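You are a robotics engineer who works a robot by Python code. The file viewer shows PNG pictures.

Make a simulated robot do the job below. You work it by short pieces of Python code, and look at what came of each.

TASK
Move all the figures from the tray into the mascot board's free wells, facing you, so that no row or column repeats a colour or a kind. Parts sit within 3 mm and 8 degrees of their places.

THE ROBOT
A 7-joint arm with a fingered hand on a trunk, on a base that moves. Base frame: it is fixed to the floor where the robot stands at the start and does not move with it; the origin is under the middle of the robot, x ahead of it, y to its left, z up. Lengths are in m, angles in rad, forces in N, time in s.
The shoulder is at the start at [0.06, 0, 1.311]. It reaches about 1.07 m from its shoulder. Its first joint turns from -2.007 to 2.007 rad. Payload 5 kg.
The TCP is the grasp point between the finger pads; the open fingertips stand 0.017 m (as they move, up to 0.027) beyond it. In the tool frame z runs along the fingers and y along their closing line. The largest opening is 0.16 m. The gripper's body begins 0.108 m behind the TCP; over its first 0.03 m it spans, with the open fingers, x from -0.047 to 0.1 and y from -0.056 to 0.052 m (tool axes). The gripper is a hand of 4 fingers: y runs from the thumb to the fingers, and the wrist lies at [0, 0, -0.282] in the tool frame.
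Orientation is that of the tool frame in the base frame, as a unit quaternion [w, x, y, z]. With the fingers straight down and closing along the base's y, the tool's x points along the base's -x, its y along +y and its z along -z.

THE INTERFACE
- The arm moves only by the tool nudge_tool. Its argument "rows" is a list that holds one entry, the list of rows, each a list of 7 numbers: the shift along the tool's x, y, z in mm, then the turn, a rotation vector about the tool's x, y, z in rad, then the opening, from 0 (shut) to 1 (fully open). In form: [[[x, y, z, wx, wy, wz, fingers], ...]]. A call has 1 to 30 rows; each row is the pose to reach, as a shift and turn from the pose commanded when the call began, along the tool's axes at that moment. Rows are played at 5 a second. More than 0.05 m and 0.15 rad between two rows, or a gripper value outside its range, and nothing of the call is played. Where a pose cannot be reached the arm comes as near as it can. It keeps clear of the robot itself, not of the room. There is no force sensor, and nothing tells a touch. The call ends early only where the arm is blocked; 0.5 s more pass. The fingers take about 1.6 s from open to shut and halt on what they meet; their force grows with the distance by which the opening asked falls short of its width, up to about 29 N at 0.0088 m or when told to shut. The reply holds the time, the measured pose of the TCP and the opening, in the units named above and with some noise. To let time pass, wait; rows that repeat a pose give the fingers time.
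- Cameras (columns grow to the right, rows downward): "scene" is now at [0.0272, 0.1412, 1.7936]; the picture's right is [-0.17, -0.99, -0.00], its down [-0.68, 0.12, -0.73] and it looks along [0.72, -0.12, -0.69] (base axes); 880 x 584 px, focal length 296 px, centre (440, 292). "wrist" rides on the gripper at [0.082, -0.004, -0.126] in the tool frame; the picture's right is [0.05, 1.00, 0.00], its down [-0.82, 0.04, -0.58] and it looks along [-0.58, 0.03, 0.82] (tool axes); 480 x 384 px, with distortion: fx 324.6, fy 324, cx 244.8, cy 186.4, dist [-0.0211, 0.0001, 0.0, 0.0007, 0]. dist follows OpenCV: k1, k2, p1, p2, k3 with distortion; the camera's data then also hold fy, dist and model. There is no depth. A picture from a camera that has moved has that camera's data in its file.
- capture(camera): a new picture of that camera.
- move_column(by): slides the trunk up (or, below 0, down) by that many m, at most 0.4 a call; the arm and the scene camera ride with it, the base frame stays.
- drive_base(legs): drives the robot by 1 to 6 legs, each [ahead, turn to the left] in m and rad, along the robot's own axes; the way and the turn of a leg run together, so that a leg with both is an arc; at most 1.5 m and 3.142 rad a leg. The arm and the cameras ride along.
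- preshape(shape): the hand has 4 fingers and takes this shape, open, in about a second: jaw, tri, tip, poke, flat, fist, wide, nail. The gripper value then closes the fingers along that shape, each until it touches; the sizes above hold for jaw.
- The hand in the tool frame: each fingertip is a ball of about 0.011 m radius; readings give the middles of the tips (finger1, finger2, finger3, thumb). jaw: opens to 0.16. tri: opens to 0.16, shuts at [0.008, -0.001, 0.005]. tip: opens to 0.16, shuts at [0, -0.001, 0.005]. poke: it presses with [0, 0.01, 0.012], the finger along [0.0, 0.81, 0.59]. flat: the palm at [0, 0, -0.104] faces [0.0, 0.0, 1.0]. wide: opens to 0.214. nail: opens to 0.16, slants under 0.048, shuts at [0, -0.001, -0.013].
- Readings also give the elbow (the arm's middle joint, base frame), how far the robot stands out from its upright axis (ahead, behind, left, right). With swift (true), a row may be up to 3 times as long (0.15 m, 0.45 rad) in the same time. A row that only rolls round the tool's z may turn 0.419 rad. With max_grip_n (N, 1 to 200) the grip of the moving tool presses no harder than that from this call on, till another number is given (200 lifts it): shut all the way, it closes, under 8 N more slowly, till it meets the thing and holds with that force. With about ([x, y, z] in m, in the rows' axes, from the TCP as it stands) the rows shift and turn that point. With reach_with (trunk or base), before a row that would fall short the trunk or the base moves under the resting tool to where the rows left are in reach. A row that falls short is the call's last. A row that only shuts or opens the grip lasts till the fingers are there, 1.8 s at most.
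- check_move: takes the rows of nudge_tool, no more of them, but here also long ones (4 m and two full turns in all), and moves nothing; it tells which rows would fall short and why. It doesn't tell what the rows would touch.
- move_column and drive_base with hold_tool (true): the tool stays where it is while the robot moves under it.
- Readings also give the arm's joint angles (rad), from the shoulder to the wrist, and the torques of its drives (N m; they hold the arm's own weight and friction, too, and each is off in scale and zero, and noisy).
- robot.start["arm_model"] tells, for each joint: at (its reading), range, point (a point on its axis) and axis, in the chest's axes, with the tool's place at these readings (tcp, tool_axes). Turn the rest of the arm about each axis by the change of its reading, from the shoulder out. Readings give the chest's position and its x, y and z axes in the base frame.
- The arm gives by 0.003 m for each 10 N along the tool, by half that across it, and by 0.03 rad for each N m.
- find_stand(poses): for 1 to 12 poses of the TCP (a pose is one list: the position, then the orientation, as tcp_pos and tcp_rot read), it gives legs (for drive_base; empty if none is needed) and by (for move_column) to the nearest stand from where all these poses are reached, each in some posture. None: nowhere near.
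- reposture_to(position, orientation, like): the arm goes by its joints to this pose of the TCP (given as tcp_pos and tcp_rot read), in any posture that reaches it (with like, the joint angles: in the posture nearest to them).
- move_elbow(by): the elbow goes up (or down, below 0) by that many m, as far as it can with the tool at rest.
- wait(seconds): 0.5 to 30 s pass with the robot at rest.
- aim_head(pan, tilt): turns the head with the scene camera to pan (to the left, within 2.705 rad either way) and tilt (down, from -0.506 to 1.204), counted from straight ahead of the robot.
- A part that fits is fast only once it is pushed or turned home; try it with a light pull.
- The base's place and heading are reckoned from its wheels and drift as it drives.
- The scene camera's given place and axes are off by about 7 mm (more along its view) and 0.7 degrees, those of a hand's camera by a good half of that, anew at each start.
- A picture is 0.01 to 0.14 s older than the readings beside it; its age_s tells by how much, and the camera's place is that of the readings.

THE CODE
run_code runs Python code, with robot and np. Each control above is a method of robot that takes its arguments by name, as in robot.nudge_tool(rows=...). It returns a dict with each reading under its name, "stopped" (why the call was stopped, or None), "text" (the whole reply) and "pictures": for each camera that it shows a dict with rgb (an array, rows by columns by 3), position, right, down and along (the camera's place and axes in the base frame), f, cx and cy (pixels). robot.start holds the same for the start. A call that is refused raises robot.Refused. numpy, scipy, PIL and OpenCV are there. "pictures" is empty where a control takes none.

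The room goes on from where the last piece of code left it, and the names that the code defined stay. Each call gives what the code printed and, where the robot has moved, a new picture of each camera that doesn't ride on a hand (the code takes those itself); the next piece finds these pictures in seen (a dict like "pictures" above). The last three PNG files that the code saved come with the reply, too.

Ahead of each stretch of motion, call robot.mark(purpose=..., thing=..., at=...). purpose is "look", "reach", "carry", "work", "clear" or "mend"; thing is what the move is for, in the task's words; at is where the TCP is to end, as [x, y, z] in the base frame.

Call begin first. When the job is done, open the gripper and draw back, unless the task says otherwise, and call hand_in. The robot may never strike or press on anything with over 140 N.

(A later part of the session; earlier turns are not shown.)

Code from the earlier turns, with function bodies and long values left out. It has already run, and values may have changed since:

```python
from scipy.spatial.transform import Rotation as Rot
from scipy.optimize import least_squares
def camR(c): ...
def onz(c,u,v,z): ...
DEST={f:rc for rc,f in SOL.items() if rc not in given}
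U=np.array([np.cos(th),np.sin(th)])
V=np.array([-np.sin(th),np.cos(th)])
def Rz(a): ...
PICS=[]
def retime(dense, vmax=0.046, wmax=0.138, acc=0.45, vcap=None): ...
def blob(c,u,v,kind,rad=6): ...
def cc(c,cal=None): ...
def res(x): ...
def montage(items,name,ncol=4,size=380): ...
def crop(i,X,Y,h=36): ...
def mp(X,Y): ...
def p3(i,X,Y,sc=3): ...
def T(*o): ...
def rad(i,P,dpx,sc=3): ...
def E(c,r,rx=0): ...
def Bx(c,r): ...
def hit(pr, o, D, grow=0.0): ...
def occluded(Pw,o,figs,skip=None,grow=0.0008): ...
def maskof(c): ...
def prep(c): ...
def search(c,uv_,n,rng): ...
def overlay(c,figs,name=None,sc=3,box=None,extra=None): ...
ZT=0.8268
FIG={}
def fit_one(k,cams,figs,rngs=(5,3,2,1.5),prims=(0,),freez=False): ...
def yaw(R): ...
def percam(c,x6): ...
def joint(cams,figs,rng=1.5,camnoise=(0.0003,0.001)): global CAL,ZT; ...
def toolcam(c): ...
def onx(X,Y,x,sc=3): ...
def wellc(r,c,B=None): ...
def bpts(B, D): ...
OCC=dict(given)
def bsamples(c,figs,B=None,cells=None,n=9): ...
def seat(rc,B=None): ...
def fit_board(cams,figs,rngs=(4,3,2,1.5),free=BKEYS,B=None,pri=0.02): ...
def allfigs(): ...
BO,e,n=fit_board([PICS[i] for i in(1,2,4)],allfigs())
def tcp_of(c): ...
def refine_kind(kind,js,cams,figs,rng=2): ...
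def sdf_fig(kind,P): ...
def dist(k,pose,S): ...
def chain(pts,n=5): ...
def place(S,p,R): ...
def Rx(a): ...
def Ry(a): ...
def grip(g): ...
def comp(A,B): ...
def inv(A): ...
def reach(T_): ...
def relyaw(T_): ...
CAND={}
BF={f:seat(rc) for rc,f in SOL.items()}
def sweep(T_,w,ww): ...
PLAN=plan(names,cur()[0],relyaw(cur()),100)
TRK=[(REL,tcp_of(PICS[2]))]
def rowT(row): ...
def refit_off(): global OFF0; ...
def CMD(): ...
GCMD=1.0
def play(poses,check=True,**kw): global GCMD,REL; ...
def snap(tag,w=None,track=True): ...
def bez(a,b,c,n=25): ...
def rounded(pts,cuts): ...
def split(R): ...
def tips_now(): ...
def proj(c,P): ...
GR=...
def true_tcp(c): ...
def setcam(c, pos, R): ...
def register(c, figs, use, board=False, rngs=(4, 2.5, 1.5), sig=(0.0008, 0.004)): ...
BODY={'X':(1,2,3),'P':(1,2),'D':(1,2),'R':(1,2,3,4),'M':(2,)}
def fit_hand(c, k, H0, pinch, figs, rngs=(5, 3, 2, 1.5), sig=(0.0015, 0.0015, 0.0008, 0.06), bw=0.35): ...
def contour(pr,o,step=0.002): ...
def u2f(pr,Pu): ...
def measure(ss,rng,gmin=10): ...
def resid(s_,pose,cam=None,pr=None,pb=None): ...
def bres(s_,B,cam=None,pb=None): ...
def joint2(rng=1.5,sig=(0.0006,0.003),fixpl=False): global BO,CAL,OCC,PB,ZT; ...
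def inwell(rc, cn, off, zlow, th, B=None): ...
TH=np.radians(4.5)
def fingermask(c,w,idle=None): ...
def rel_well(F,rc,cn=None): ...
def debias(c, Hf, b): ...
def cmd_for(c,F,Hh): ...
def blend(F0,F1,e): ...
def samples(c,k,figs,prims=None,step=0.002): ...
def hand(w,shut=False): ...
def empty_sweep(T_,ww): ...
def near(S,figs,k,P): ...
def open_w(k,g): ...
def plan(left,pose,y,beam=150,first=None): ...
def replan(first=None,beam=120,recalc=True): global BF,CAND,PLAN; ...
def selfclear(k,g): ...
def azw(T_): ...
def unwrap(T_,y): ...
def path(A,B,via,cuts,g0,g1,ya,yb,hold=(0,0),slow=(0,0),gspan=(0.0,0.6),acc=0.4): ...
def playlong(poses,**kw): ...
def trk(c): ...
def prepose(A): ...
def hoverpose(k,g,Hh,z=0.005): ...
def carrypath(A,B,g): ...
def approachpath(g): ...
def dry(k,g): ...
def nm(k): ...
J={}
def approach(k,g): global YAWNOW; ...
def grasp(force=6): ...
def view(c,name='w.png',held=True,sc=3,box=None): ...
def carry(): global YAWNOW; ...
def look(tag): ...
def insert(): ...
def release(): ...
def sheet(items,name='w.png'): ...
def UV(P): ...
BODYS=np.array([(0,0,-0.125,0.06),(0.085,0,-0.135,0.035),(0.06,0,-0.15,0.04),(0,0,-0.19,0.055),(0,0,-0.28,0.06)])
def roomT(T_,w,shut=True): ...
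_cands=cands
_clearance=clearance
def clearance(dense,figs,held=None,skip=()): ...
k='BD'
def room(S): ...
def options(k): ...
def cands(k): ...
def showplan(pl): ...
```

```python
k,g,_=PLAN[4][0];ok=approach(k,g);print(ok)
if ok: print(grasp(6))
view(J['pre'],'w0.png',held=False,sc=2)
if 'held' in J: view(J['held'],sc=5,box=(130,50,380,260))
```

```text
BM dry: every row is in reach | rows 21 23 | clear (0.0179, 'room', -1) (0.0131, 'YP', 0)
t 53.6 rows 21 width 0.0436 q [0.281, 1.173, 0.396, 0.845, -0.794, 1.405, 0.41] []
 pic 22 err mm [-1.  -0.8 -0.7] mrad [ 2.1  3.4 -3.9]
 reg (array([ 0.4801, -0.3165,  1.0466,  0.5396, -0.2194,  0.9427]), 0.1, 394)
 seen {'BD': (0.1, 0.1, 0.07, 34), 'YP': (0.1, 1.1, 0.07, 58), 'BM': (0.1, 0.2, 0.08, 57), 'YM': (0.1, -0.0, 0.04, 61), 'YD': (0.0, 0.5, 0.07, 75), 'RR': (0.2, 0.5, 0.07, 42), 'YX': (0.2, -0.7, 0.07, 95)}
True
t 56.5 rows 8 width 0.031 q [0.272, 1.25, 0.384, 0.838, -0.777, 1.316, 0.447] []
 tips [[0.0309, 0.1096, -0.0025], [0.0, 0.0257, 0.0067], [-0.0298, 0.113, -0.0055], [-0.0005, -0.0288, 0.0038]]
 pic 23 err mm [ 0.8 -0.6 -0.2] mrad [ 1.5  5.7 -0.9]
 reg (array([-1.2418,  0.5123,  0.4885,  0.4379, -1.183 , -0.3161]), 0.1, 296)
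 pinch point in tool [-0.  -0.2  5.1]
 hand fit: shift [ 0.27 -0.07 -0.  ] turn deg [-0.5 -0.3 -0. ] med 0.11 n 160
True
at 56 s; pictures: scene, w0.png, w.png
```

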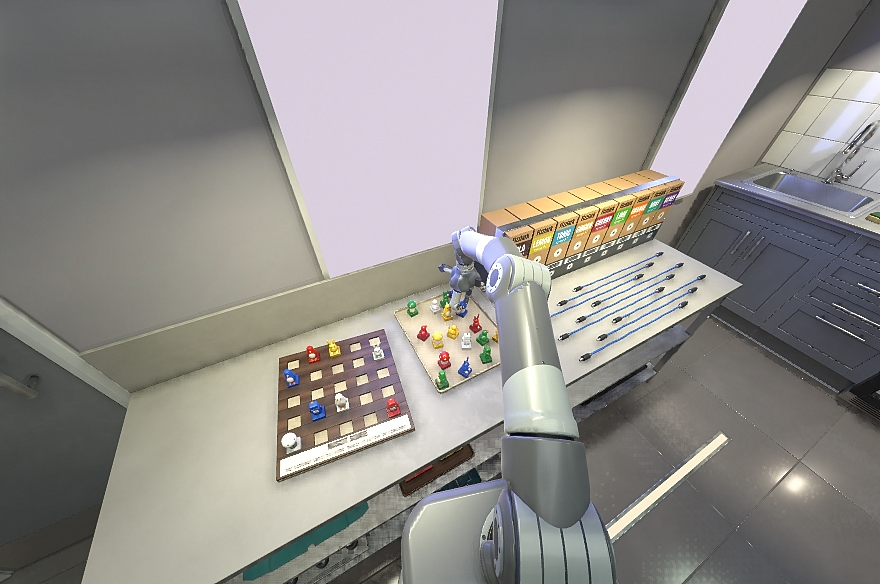

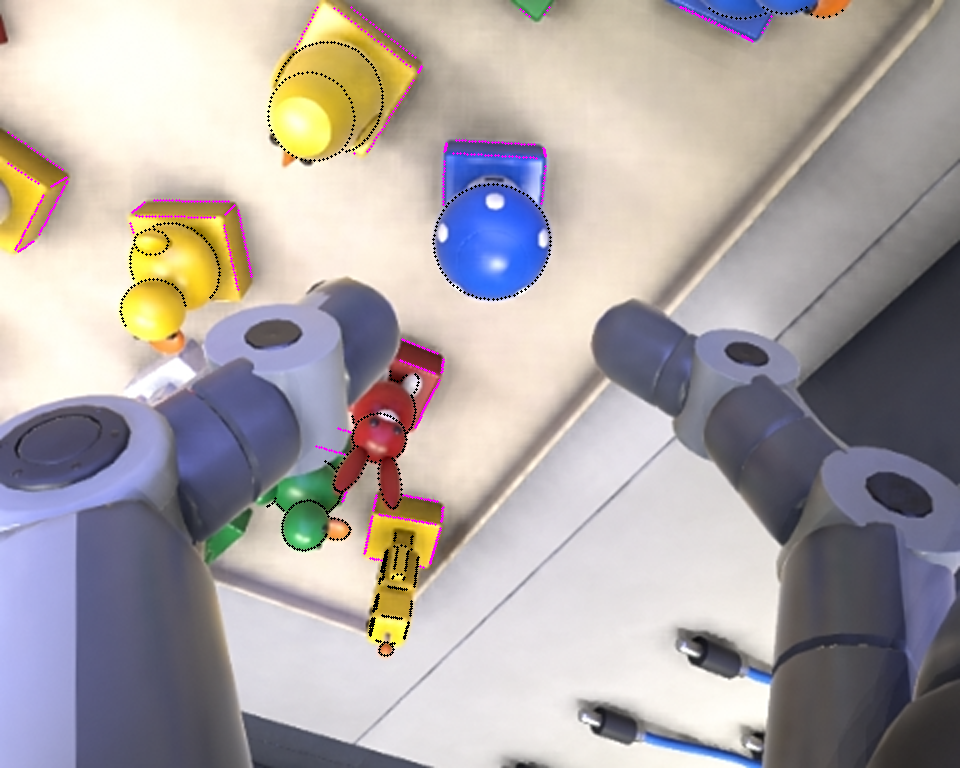

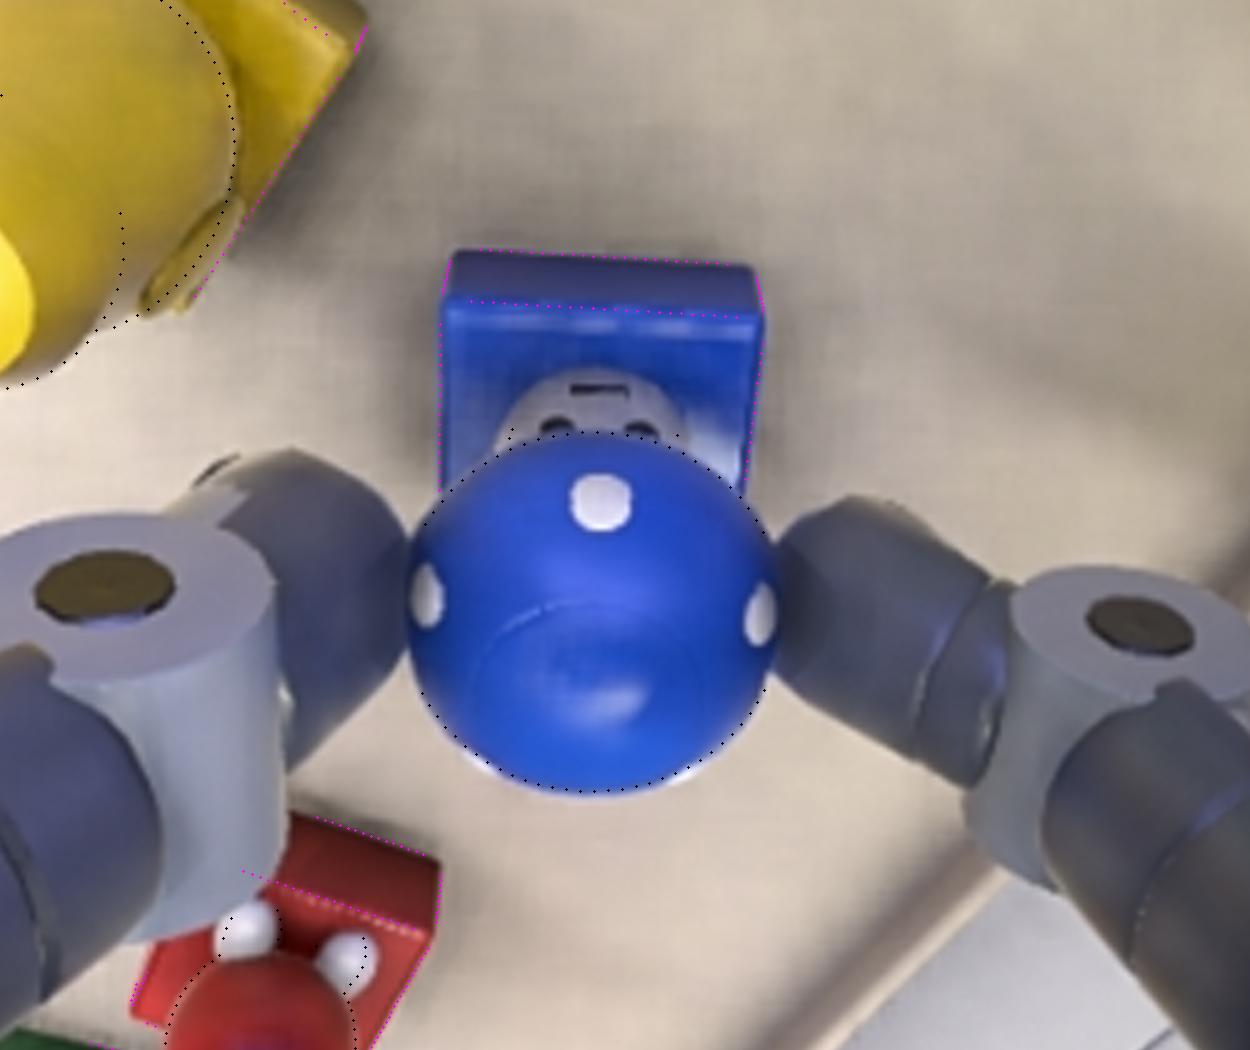

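```python
def rest():
    ok=carry();print('carry',ok)
    if ok:
        ok=insert();print('insert',ok)
        if ok: ok=release();print('seated',ok)
    sheet(['held','hover','down','left']);return ok
rest()
```

```text
clear (0.013, 'YP', 0)
t 61.5 rows 23 width 0.031 q [0.103, 1.136, 0.787, 1.286, -1.119, 1.112, -1.255] []
 tips [[0.0303, 0.1008, 0.0024], [0.0, 0.0257, 0.0067], [-0.03, 0.095, 0.0053], [-0.0005, -0.0273, 0.0036]]
 pic 24 err mm [-0.   0.8 -0.7] mrad [ 3.5 -0.1 -4.2]
 reg (array([-0.1883, -0.422 ,  0.2332, -1.8909,  1.35  , -0.0546]), 0.08, 55)
 hand fit: shift [-0.01 -0.08 -0.  ] turn deg [-0.2  0.1 -0.2] med 0.07 n 161
 in well frame: centre mm [-0.71 -1.55 14.11] rot deg [-4.76  4.32 -0.01] corner heights over rim [4.5 7.3 9.9 7.1]
carry True
 clear (0.0129, 'YR', 8)
t 63.7 rows 9 width 0.031 q [-0.009, 1.189, 0.717, 1.136, -1.141, 1.271, -1.333] []
 pic 25 err mm [ 0.8  0.6 -0.8] mrad [-1.9 -3.7 -3.1]
 reg (array([-0.6505, -0.6435,  0.4043, -0.9977,  1.0326, -0.4513]), 0.07, 44)
 hand fit: shift [ 0.08  0.13 -0.  ] turn deg [ 0.7 -0.5  1.6] med 0.1 n 120
 in well frame: centre mm [-0.91  0.99  0.13] rot deg [ 0.89  0.82 -1.56] corner heights over rim [-6.8 -7.3 -6.8 -6.3]
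insert True
t 66.1 rows 6 width 0.0421 q [0.009, 1.1, 0.759, 1.134, -1.14, 1.384, -1.396] []
 pic 26 err mm [0.5 0.4 0.2] mrad [ 1.6  0.1 -1.7]
 reg (array([-0.0684, -0.8363,  0.1116, -2.2969,  1.2884,  0.1026]), 0.08, 58)
 hand fit: shift [-0.66  0.    0.  ] turn deg [-0.8  0.  -1.3] med 0.17 n 135
 in well frame: centre mm [-0.65 -0.2   0.  ] rot deg [-0.77 -0.04  1.25] corner heights over rim [-7.1 -6.7 -6.7 -7.1]
seated True
at 66 s; pictures: scene, w.png
```

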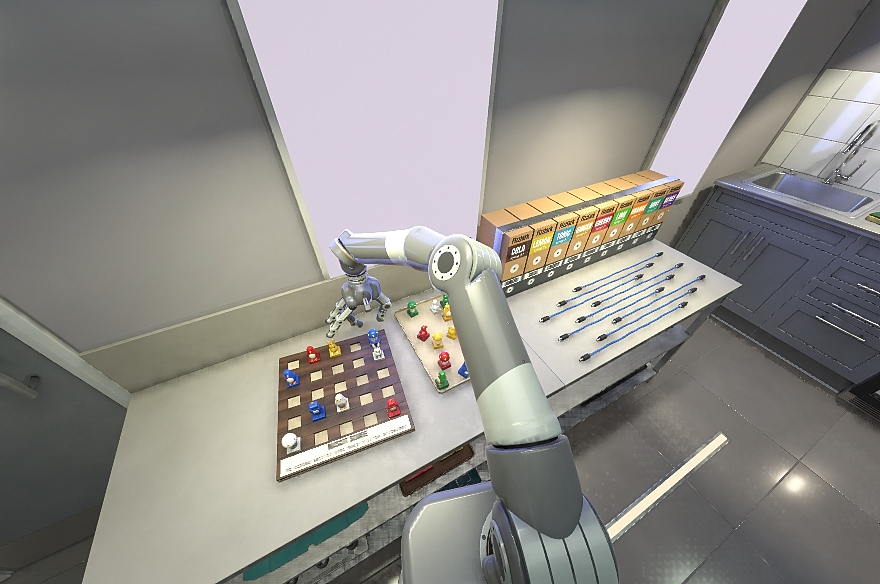

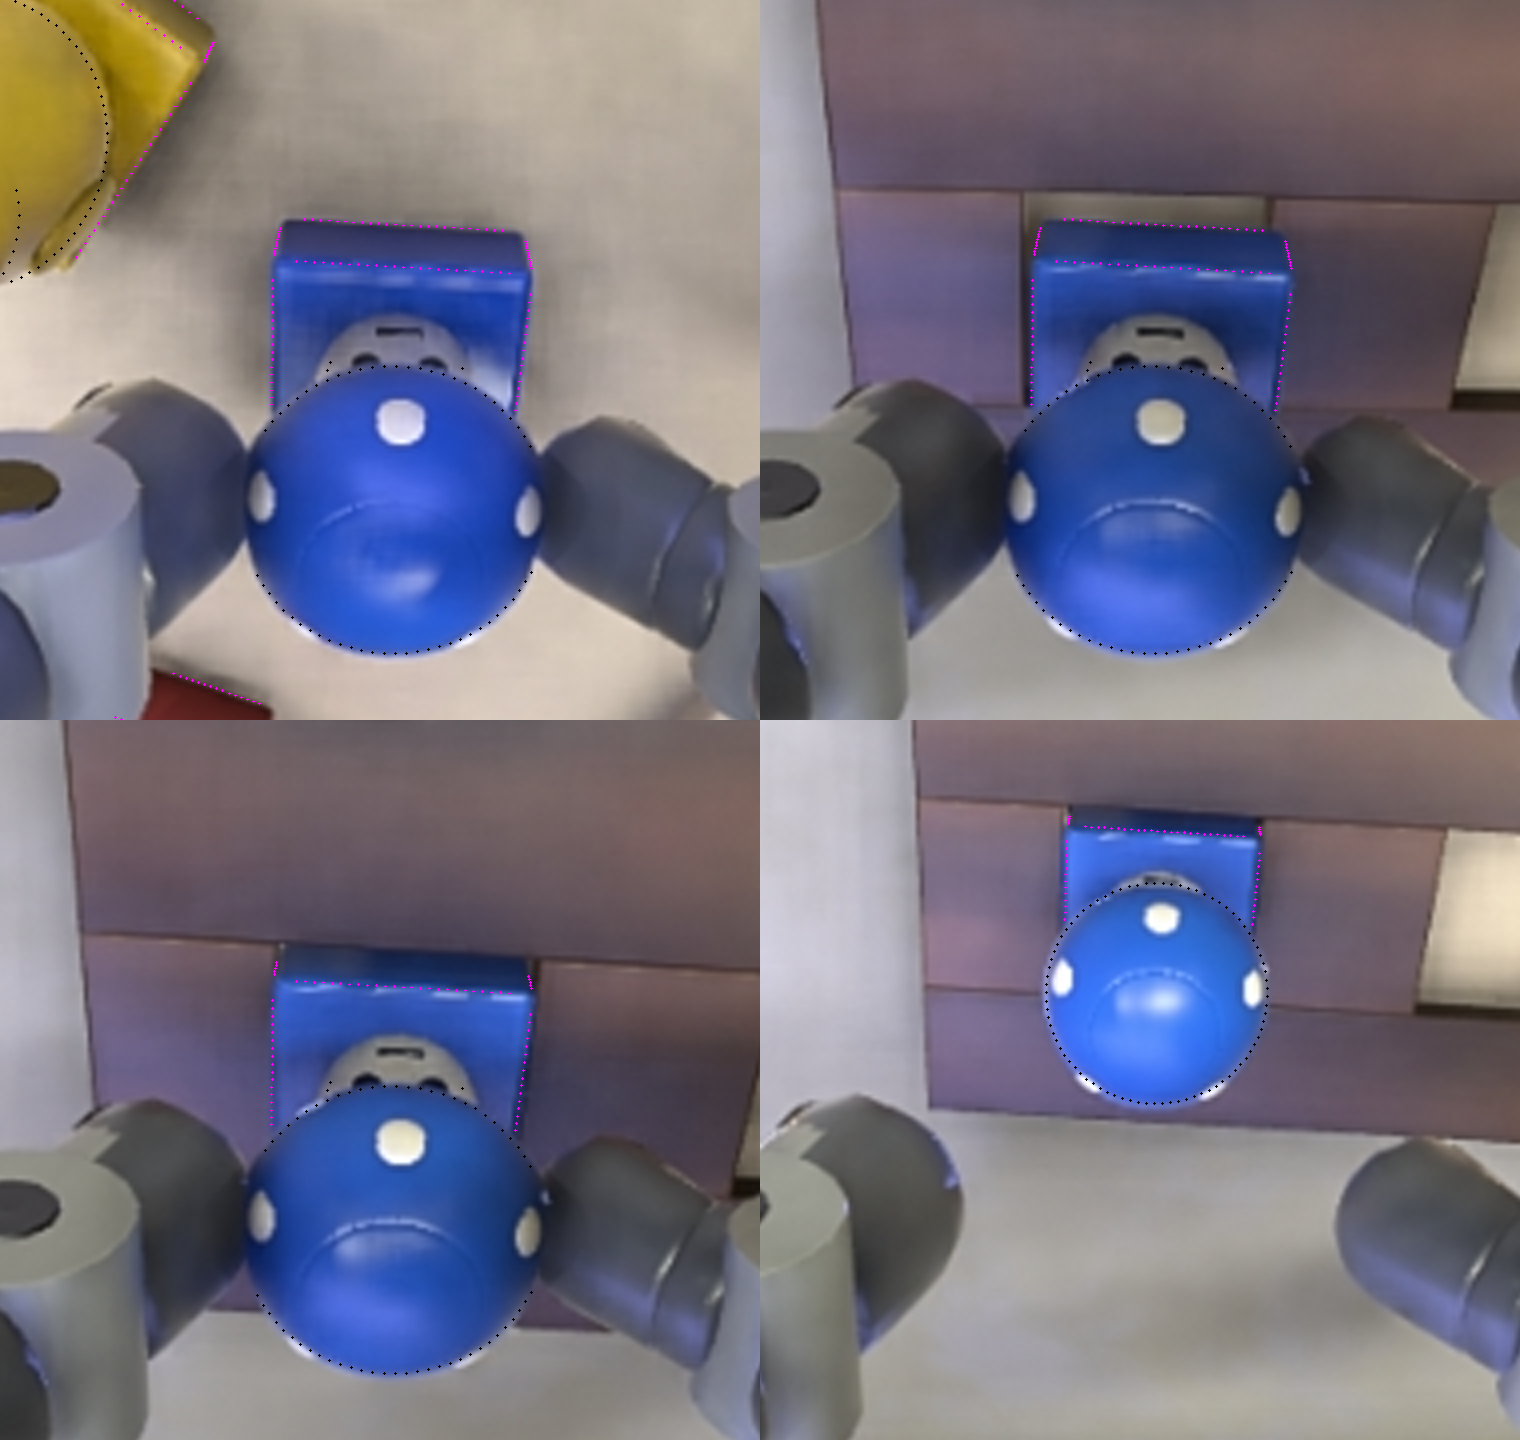

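```python
POSED={}
def allfigs(): return {**{f:POSED.get(f,seat(rc)) for rc,f in OCC.items()},**FIG}
def settle(k,cams):
    f2=allfigs();rc=[a for a,b in OCC.items() if b==k][0];S_=seat(rc);fit_one(k,cams,f2,(2,1.5),prims=(0,)+BODY[k[1]][-1:])
    T_=comp(inv(S_),f2[k]);POSED[k]=comp(S_,(np.r_[np.clip(T_[0][:2],-0.0007,0.0007),0],Rz(np.clip(yaw(T_[1]),-0.02,0.02)*0.5)))
    return np.round(T_[0][:2]*1000,2),round(np.degrees(yaw(T_[1])),1)
for j,ids in dict(RX=(16,),WP=(21,),BM=(26,),BX=(19,21),WR=(12,16),YR=(12,16,19)).items(): print(j,settle(j,[PICS[i] for i in ids]))
def register(c,figs,use,board=False,rngs=(4,2.5,1.5),sig=(0.0007,0.003)):
    c.setdefault('raw',(np.array(c['position']),camR(c)));p0,R0=c['raw'];x=np.zeros(6);piv=p0+R0@[0,0,0.1]
    def mk(x):
        Q=Rot.from_rotvec(x[3:]*0.001).as_matrix();return setcam(c,piv+Q@(p0-piv)+x[:3]*0.001,Q@R0)
    marks=[j for j in OCC.values() if j!=J.get('k')] if board else []
    for rng in rngs:
        c1=mk(x);ss=measure([s_ for k in list(use)+marks for s_ in samples(c1,k,figs,(0,))],rng);sb=bsamples(c1,figs,n=13) if board else None
        for s_ in ss:
            if s_['k'] in marks: s_['w']=s_['w']*0.3
        if sb: measure([sb],rng,10)
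        def f(x):
            c2=cc(mk(x));return np.concatenate([resid(s_,figs[s_['k']],c2) for s_ in ss]+([bres(sb,BO,c2)] if sb else [])+[np.zeros(1)])
        def rho(x):
            r=f(x);sc=rng/4;return np.r_[np.sign(r)*sc*np.sqrt(np.log1p((r/sc)**2)),x*0.001/np.repeat(sig,3)*0.5]
        x=least_squares(rho,x).x
    c1=mk(x);c['position'],c['right'],c['down'],c['along']=c1['position'],c1['right'],c1['down'],c1['along'];c['tcp']=tcp_of(c);r=f(x)
    return np.round(x,1).tolist(),round(float(np.median(np.abs(r[r!=0]))),2) if (r!=0).any() else None,int((r!=0).sum())
_release=release
def release():
    ok=_release();print(' posed',settle(J['k'],[J['left']]));return ok
def nextitem():
    for k,g,_ in PLAN[4]:
        if k in FIG:
            g=dict(g);G=grip(g);g['A']=comp(FIG[k],G);g['B']=comp(seat(DEST[k]),G);return k,g
def first_half(force=6):
    k,g=nextitem();ok=approach(k,g);print('approach',ok);view(J['pre'],'w0.png',held=False,sc=2)
    if ok: ok=grasp(force);print('grasp',ok)
    return ok
def cycle(force=6):
    ok=first_half(force)
    if ok: return rest()
    sheet(['pre','held']);return ok
cycle()
```

```text
RX (array([0.09, 0.34]), np.float64(0.6))
WP (array([0.62, 0.72]), np.float64(0.4))
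BM (array([-0.65,  0.26]), np.float64(-0.0))
BX (array([-0.04, -0.12]), np.float64(0.4))
WR (array([0.09, 0.02]), np.float64(0.2))
YR (array([-0.23,  0.09]), np.float64(0.3))
GM dry: every row is in reach | rows 8 18 | clear (0.03, None, None) (0.0208, 'room', -1)
t 68.2 rows 8 width 0.0448 q [0.194, 1.288, 0.813, 0.798, -1.121, 1.365, -2.016] []
 pic 27 err mm [0.3 1.7 1.5] mrad [1.2 1.5 3.6]
 reg ([-1.2, -1.1, -0.2, -1.1, 2.7, -6.5], 0.07, 81)
 seen {'GM': (2.3, 2.0, 0.1, 24), 'WD': (0.3, -1.6, 0.22, 33), 'GR': (0.1, -0.6, 0.07, 45)}
approach False
at 68 s; pictures: scene, w0.png, w.png
```

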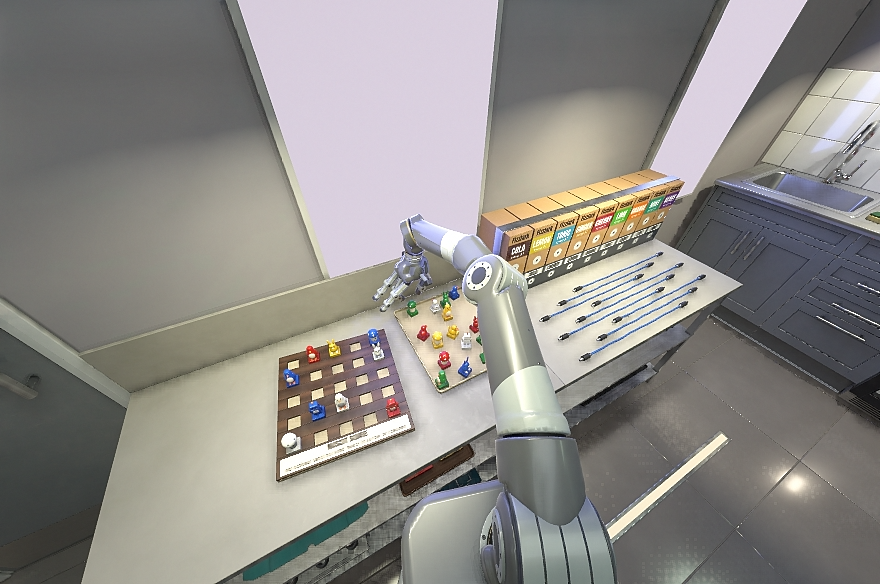

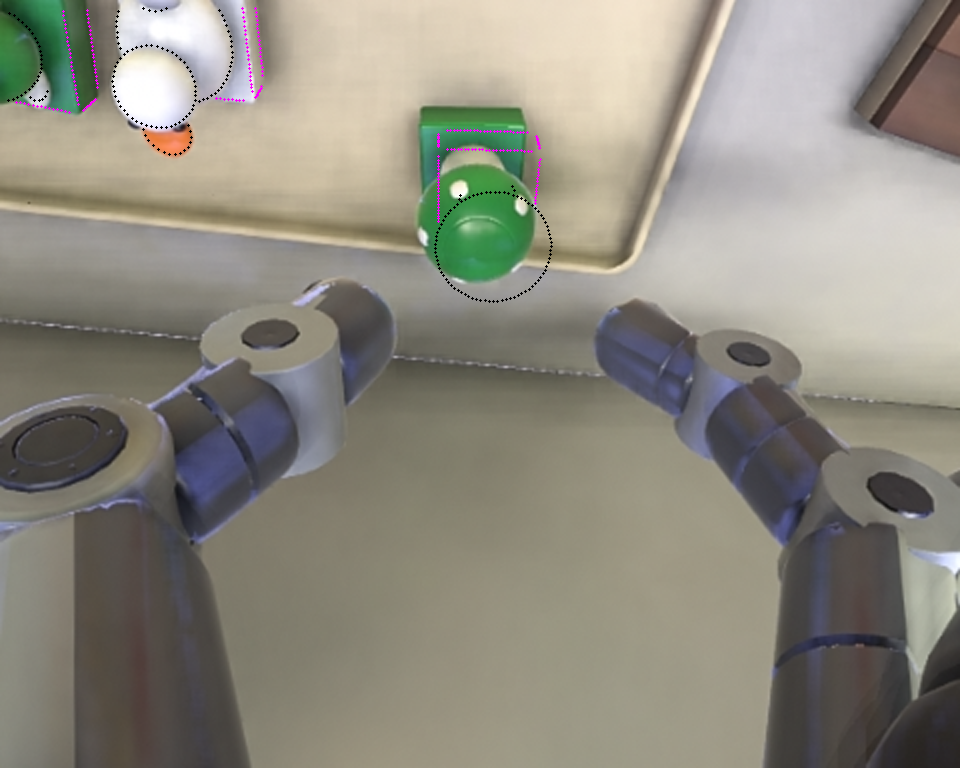

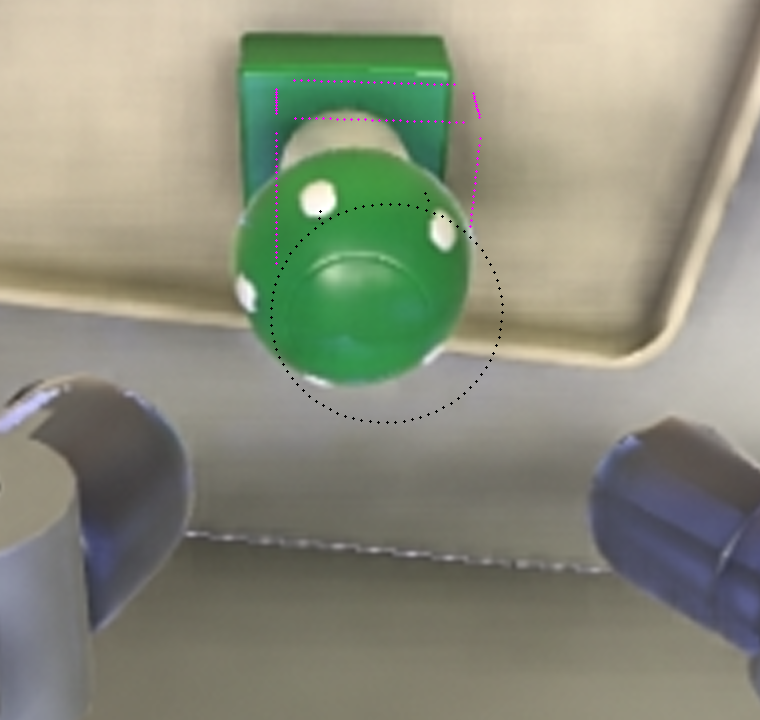

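```python
c=J['pre'];k='GM';g=J['g']
print(register(c,allfigs(),[j for j in FIG if j!=k],board=True));TRK[-1]=(TRK[-1][0],c['tcp'])
P=onz(*p3(c['id'],476,222,2),ZT+0.048);P[2]=ZT;old=FIG[k];FIG[k]=(P,old[1]);print(fit_one(k,[c],FIG,(5,3,2,1.5),prims=(0,2)),(FIG[k][0]-old[0])*1000,np.degrees(yaw(FIG[k][1])))
G=grip(g);g['A']=comp(FIG[k],G);view(c,'w0.png',held=False,sc=2)
def grasp(force=6):
    k,g,c=J['k'],J['g'],J['pre'];T_=comp(FIG[k],grip(g));A=CMD();off=c['cmd'][0]-c['tcp'][0]
    B=(T_[0]+0.5*off,T_[1]);z=B[1][:,2];d=B[0]-A[0];al=d@z;lat=d-al*z;dense=[]
    for e in np.linspace(0,1,100):
        f=min(1,e/0.35);f=1-(1-f)**2;dense.append((A[0]+al*z*e+lat*f,blend(A,B,f)[1],GCMD))
    poses=retime(dense,acc=0.2 if np.linalg.norm(lat)<0.003 else 0.08,vcap=0.0025+np.linspace(al,0,100)*0.6)
    cl=clearance(dense,allfigs());print(' descent clear',cl);assert cl[0]>0.003
    r=play(poses+[(*B,GCMD-0.003/0.16),(*B,0.0)],check=False,max_grip_n=force);print(' tips',r['fingertips'])
    c=snap('held '+k);c['mask']=fingermask(c,r['gripper_width']);figs=allfigs()
    print(' reg',register(c,figs,[j for j in FIG if j!=k],board=True));trk(c)
    pin=np.array(g['p'])/1000;H0=comp(inv(c['tcp']),FIG[k]);print(' pinch point in tool',np.round((H0[0]+H0[1]@pin)*1000,1))
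    H0=(H0[0]-[0,0,0.0004],H0[1]);J['H']=fit_hand(c,k,H0,pin,figs,sig=(0.0012,0.0012,0.00004,0.04));J.update(held=c,w=r['gripper_width'],pin=pin)
    return -0.0052<r['gripper_width']-g['w']<0.003 and np.degrees(Rot.from_matrix(J['H'][1]@H0[1].T).magnitude())<5
robot.mark(purpose='reach',thing=nm(k),at=g['A'][0].tolist())
ok=grasp();print(ok)
if ok: rest()
else: sheet(['pre','held'])
```

```text
([-1.5, -1.0, -0.4, -1.9, 3.9, -3.1], 0.08, 63)
(np.float64(0.24328419876240417), 113) [-8.9668 -5.1219  0.    ] -91.53858250538437
 descent clear (0.0057, 'GM', 93)
t 71.4 rows 9 width 0.0305 q [0.18, 1.374, 0.792, 0.764, -1.112, 1.292, -2.012] []
 tips [[0.0302, 0.1142, -0.0063], [-0.0004, 0.025, 0.0066], [-0.03, 0.1061, 0.0003], [0.0004, -0.0277, 0.0044]]
 pic 28 err mm [-0.   0.4 -0.7] mrad [-1.2  2.9 -2. ]
 reg ([-0.4, -0.4, 0.3, -0.7, 0.8, -0.5], 0.11, 64)
 pinch point in tool [ 0.1 -0.3  4.1]
 hand fit: shift [ 0.17 -0.35 -0.  ] turn deg [-0.5  0.2 -0.8] med 0.13 n 159
True
 clear (0.0202, 'room', -1)
t 75.6 rows 19 width 0.0305 q [-0.202, 0.716, 0.508, 1.981, -1.037, 0.682, 1.005] []
 tips [[0.0298, 0.0961, 0.0038], [-0.0004, 0.025, 0.0066], [-0.0304, 0.1042, 0.0014], [0.0004, -0.0277, 0.0044]]
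 pic 29 err mm [-0.1  0.3 -1. ] mrad [-0.1  7.1  1.6]
 reg ([0.5, -0.5, -0.3, -0.1, 0.0, -0.3], 0.1, 188)
 hand fit: shift [ 0.21  0.07 -0.  ] turn deg [-0.1 -0.6  0.2] med 0.07 n 145
 in well frame: centre mm [-1.45 -0.76 13.19] rot deg [-3.77  4.22 -0.19] corner heights over rim [3.9 6.2 8.6 6.4]
carry True
 clear (0.0171, 'WR', 7)
t 77.7 rows 9 width 0.0305 q [-0.244, 0.782, 0.499, 1.885, -1.023, 0.824, 0.911] []
 pic 30 err mm [-0.8  0.4  1. ] mrad [-3.3 -1.  -1.7]
 reg ([1.4, -0.4, -0.7, 4.7, -0.2, -0.6], 0.09, 149)
 hand fit: shift [ 0.07  0.19 -0.01] turn deg [-1.5  0.5 -3.2] med 0.09 n 119
 in well frame: centre mm [-1.34 -0.77  1.47] rot deg [-0.5   1.48  3.18] corner heights over rim [-6.  -5.7 -4.9 -5.1]
insert True
t 80.2 rows 6 width 0.0433 q [-0.185, 0.661, 0.595, 1.894, -0.956, 0.953, 0.794] []
 pic 31 err mm [-0.3 -2.2  1.3] mrad [ 1.9  2.5 -0.3]
 reg ([0.7, 0.9, -0.9, 0.4, -0.6, -1.6], 0.07, 304)
 hand fit: shift [-0.59  1.37  0.  ] turn deg [-2.2 -1.6 -2.7] med 0.12 n 145
 in well frame: centre mm [-1.83  1.07  0.17] rot deg [1.79 1.79 2.84] corner heights over rim [-6.7 -7.8 -6.8 -5.7]
 posed (array([-0.28, -0.34]), np.float64(-0.5))
seated False
at 80 s; pictures: scene, w0.png, w.png
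```

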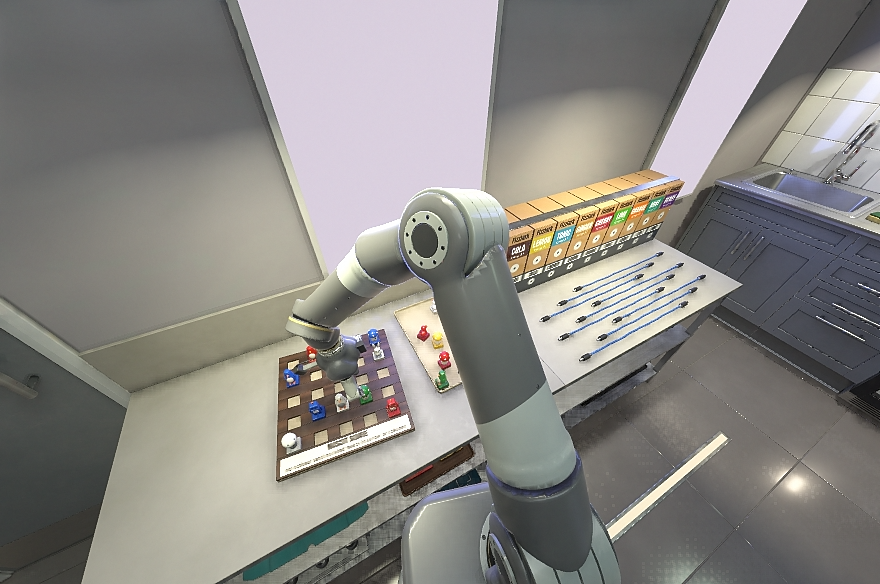

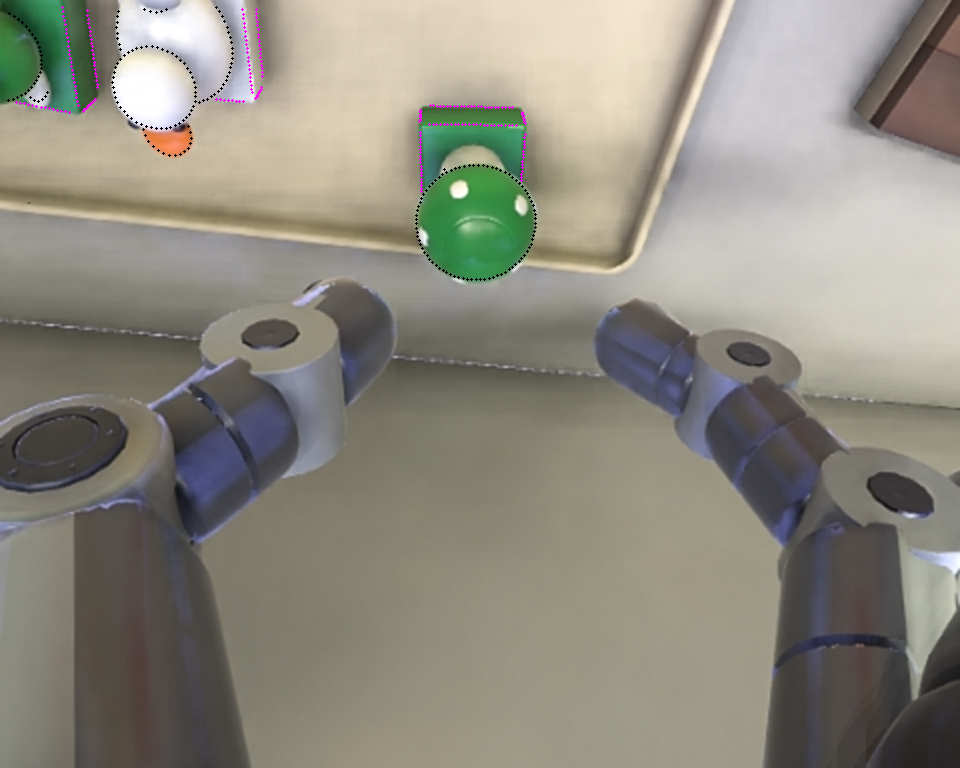

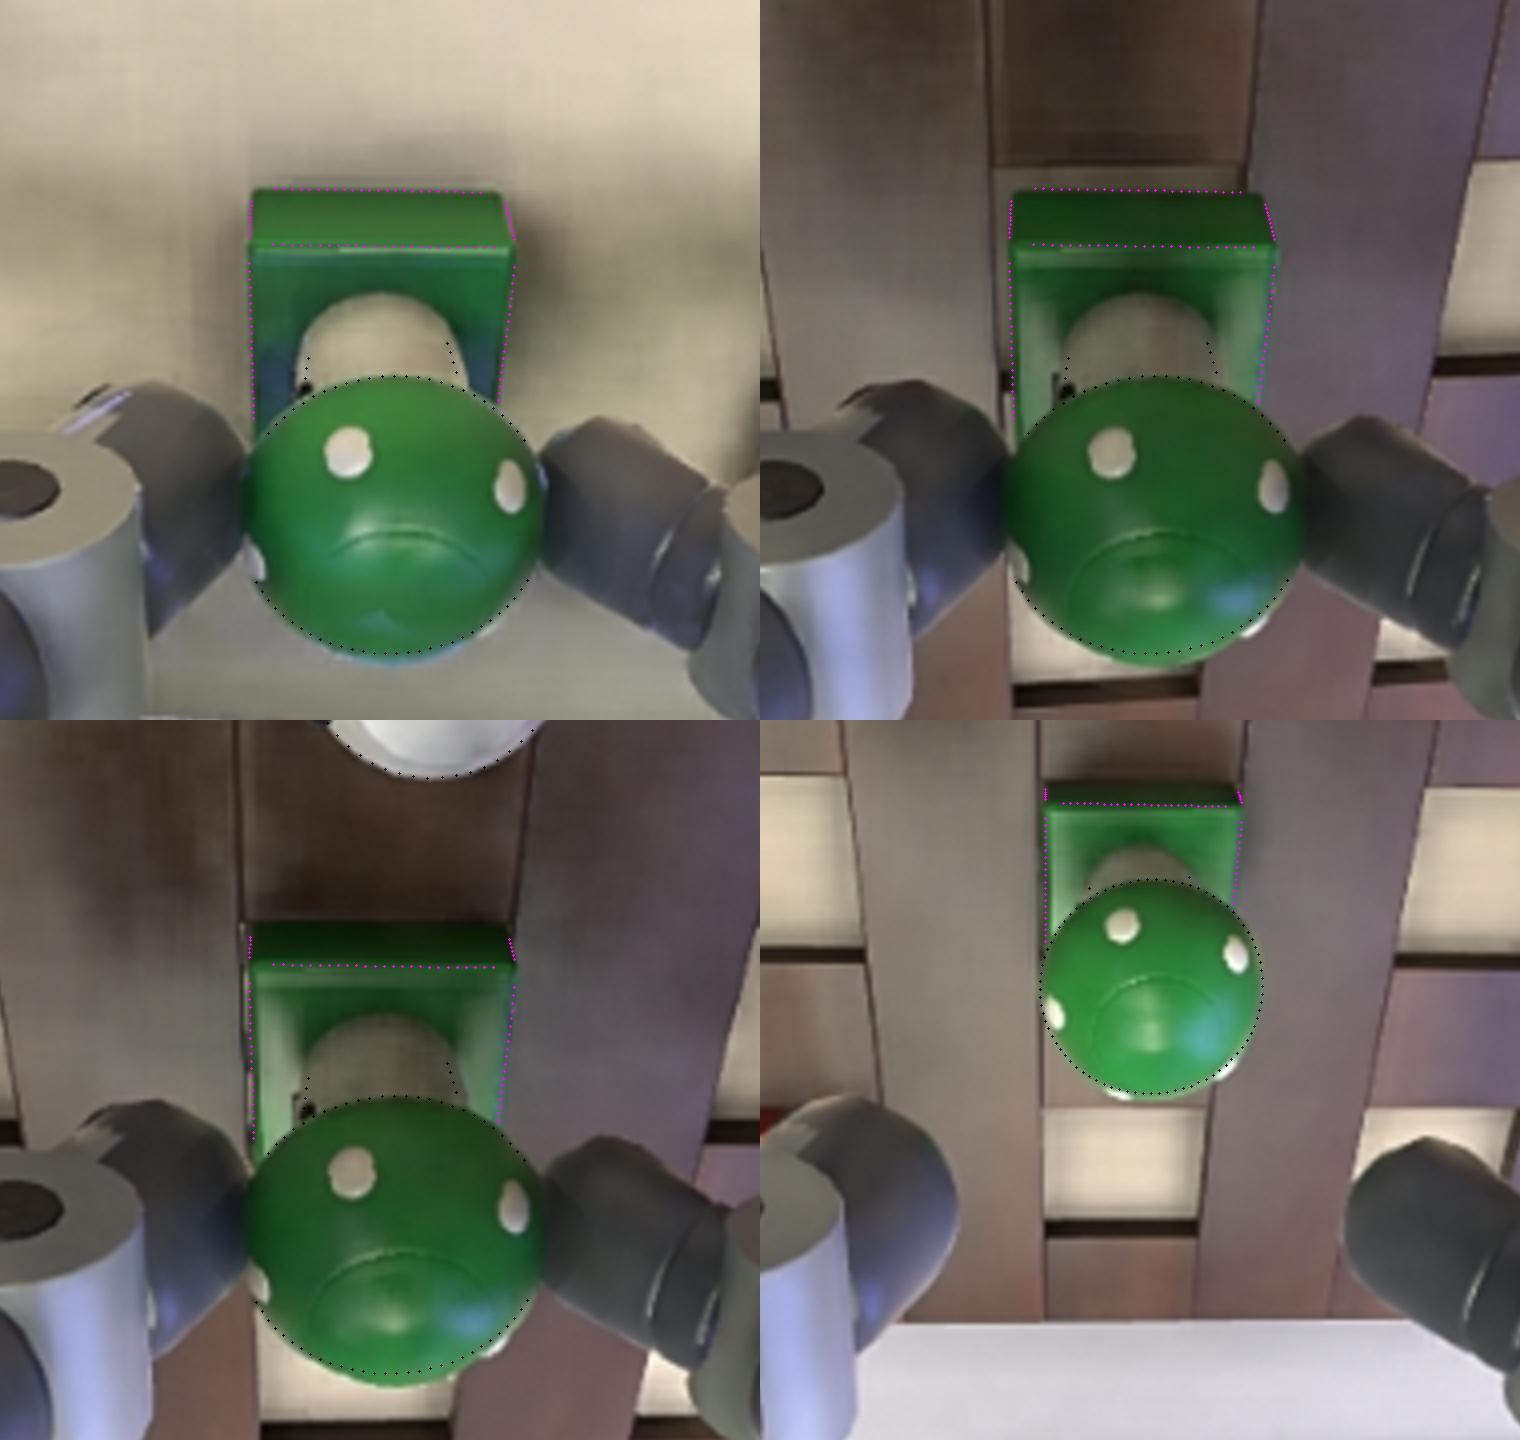

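```python
def release():
    _release();k=J['k'];xy,a=settle(k,[J['left']]);c=J['left'];figs=allfigs()
    ss=measure(samples(c,k,figs,(0,)+BODY[k[1]],0.0012),3);r=np.concatenate([resid(s_,figs[k]) for s_ in ss]);r=np.abs(r[r!=0])
    print(' posed',xy,a,'residual px: median %.2f, 90%% %.2f'%(np.median(r),np.percentile(r,90)));return np.abs(xy).max()<1.3 and np.median(r)<0.5
cycle()
```

```text
YP dry: every row is in reach | rows 14 18 | clear (0.03, None, None) (0.0182, 'WD', 9)
t 83.5 rows 14 width 0.0329 q [0.105, 1.072, 0.244, 1.019, -0.73, 1.264, 1.206] []
 pic 32 err mm [-1.3 -0.3  0.3] mrad [4.  2.8 0.8]
 reg ([0.0, -0.3, -0.5, -0.5, -0.4, 0.3], 0.1, 658)
 seen {'RD': (0.1, 0.4, 0.09, 63), 'WD': (0.1, -0.3, 0.11, 30), 'GR': (0.6, -2.2, 0.15, 27), 'YP': (0.2, 0.0, 0.1, 89), 'YD': (0.1, 0.3, 0.06, 51), 'RR': (0.3, 0.8, 0.1, 33), 'WX': (0.1, 0.4, 0.07, 69), 'GD': (0.1, 0.4, 0.11, 83), 'YX': (1.3, 3.6, 0.12, 37), 'RM': (0.2, -0.0, 0.07, 59), 'BR': (0.1, -0.4, 0.06, 91), 'GX': (0.0, 0.3, 0.06, 57)}
approach True
 descent clear (0.0051, 'YP', 99)
t 86.3 rows 7 width 0.0202 q [0.105, 1.145, 0.232, 1.0, -0.716, 1.194, 1.232] []
 tips [[0.0293, 0.1136, -0.0059], [-0.0001, 0.02, 0.0058], [-0.0302, 0.1126, -0.0038], [-0.0005, -0.0212, 0.0046]]
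 pic 33 err mm [0.8 0.1 0.8] mrad [3.9 0.5 2.7]
 reg ([-1.5, -0.3, -0.5, -1.2, 0.2, 0.0], 0.09, 494)
 pinch point in tool [ 0.1 -0.6  5.4]
 hand fit: shift [0.08 0.57 0.  ] turn deg [-1.1  0.3 -0.2] med 0.08 n 181
grasp True
 clear (0.0179, 'WD', 9)
t 90.3 rows 18 width 0.0202 q [-0.513, 0.606, 0.272, 2.068, -0.799, 0.717, 2.48] []
 tips [[0.0296, 0.0982, 0.0048], [-0.0001, 0.02, 0.0058], [-0.0299, 0.1, 0.0032], [-0.0005, -0.0212, 0.0046]]
 pic 34 err mm [-1.8 -1.8 -0.5] mrad [1.5 7.4 3.7]
 reg ([1.5, 1.1, -0.4, 2.4, -3.3, -0.1], 0.06, 174)
 hand fit: shift [ 0.03  0.04 -0.  ] turn deg [-0.7 -0.1  0.7] med 0.13 n 155
 in well frame: centre mm [-0.97  2.28 13.62] rot deg [ 4.99  4.27 -0.55] corner heights over rim [6.9 4.  6.5 9.4]
carry True
 clear (0.0113, 'RX', 5)
t 92.4 rows 9 width 0.0193 q [-0.382, 0.642, 0.344, 2.051, -0.71, 0.681, 2.337] []
 pic 35 err mm [-1.4  0.1  0.2] mrad [ 0.4 -2.3  2.3]
 reg ([1.9, -0.2, 0.5, 0.2, -3.3, 0.4], 0.06, 142)
 hand fit: shift [0.28 0.08 0.02] turn deg [-0.7 -0.2 -0.9] med 0.09 n 122
 in well frame: centre mm [-1.22  0.03  1.63] rot deg [0.76 0.33 0.79] corner heights over rim [-5.2 -5.6 -5.4 -5. ]
insert True
t 94.7 rows 5 width 0.0298 q [-0.325, 0.527, 0.424, 2.049, -0.672, 0.815, 2.238] []
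 pic 36 err mm [-2.   0.4  1.6] mrad [-0.3 -4.8  5.4]
 reg ([1.5, -0.9, -1.2, -1.1, -3.6, -1.6], 0.08, 190)
 hand fit: shift [ 0.8  -0.14 -0.  ] turn deg [ 0.   0.9 -1.5] med 0.1 n 165
 in well frame: centre mm [-1.01 -0.16 -0.01] rot deg [-0.05  0.79  1.59] corner heights over rim [-7.2 -7.1 -6.7 -6.7]
 posed [-0.38 -0.12] 1.6 residual px: median 0.22, 90% 1.84
seated True
at 95 s; pictures: scene, w0.png, w.png
```

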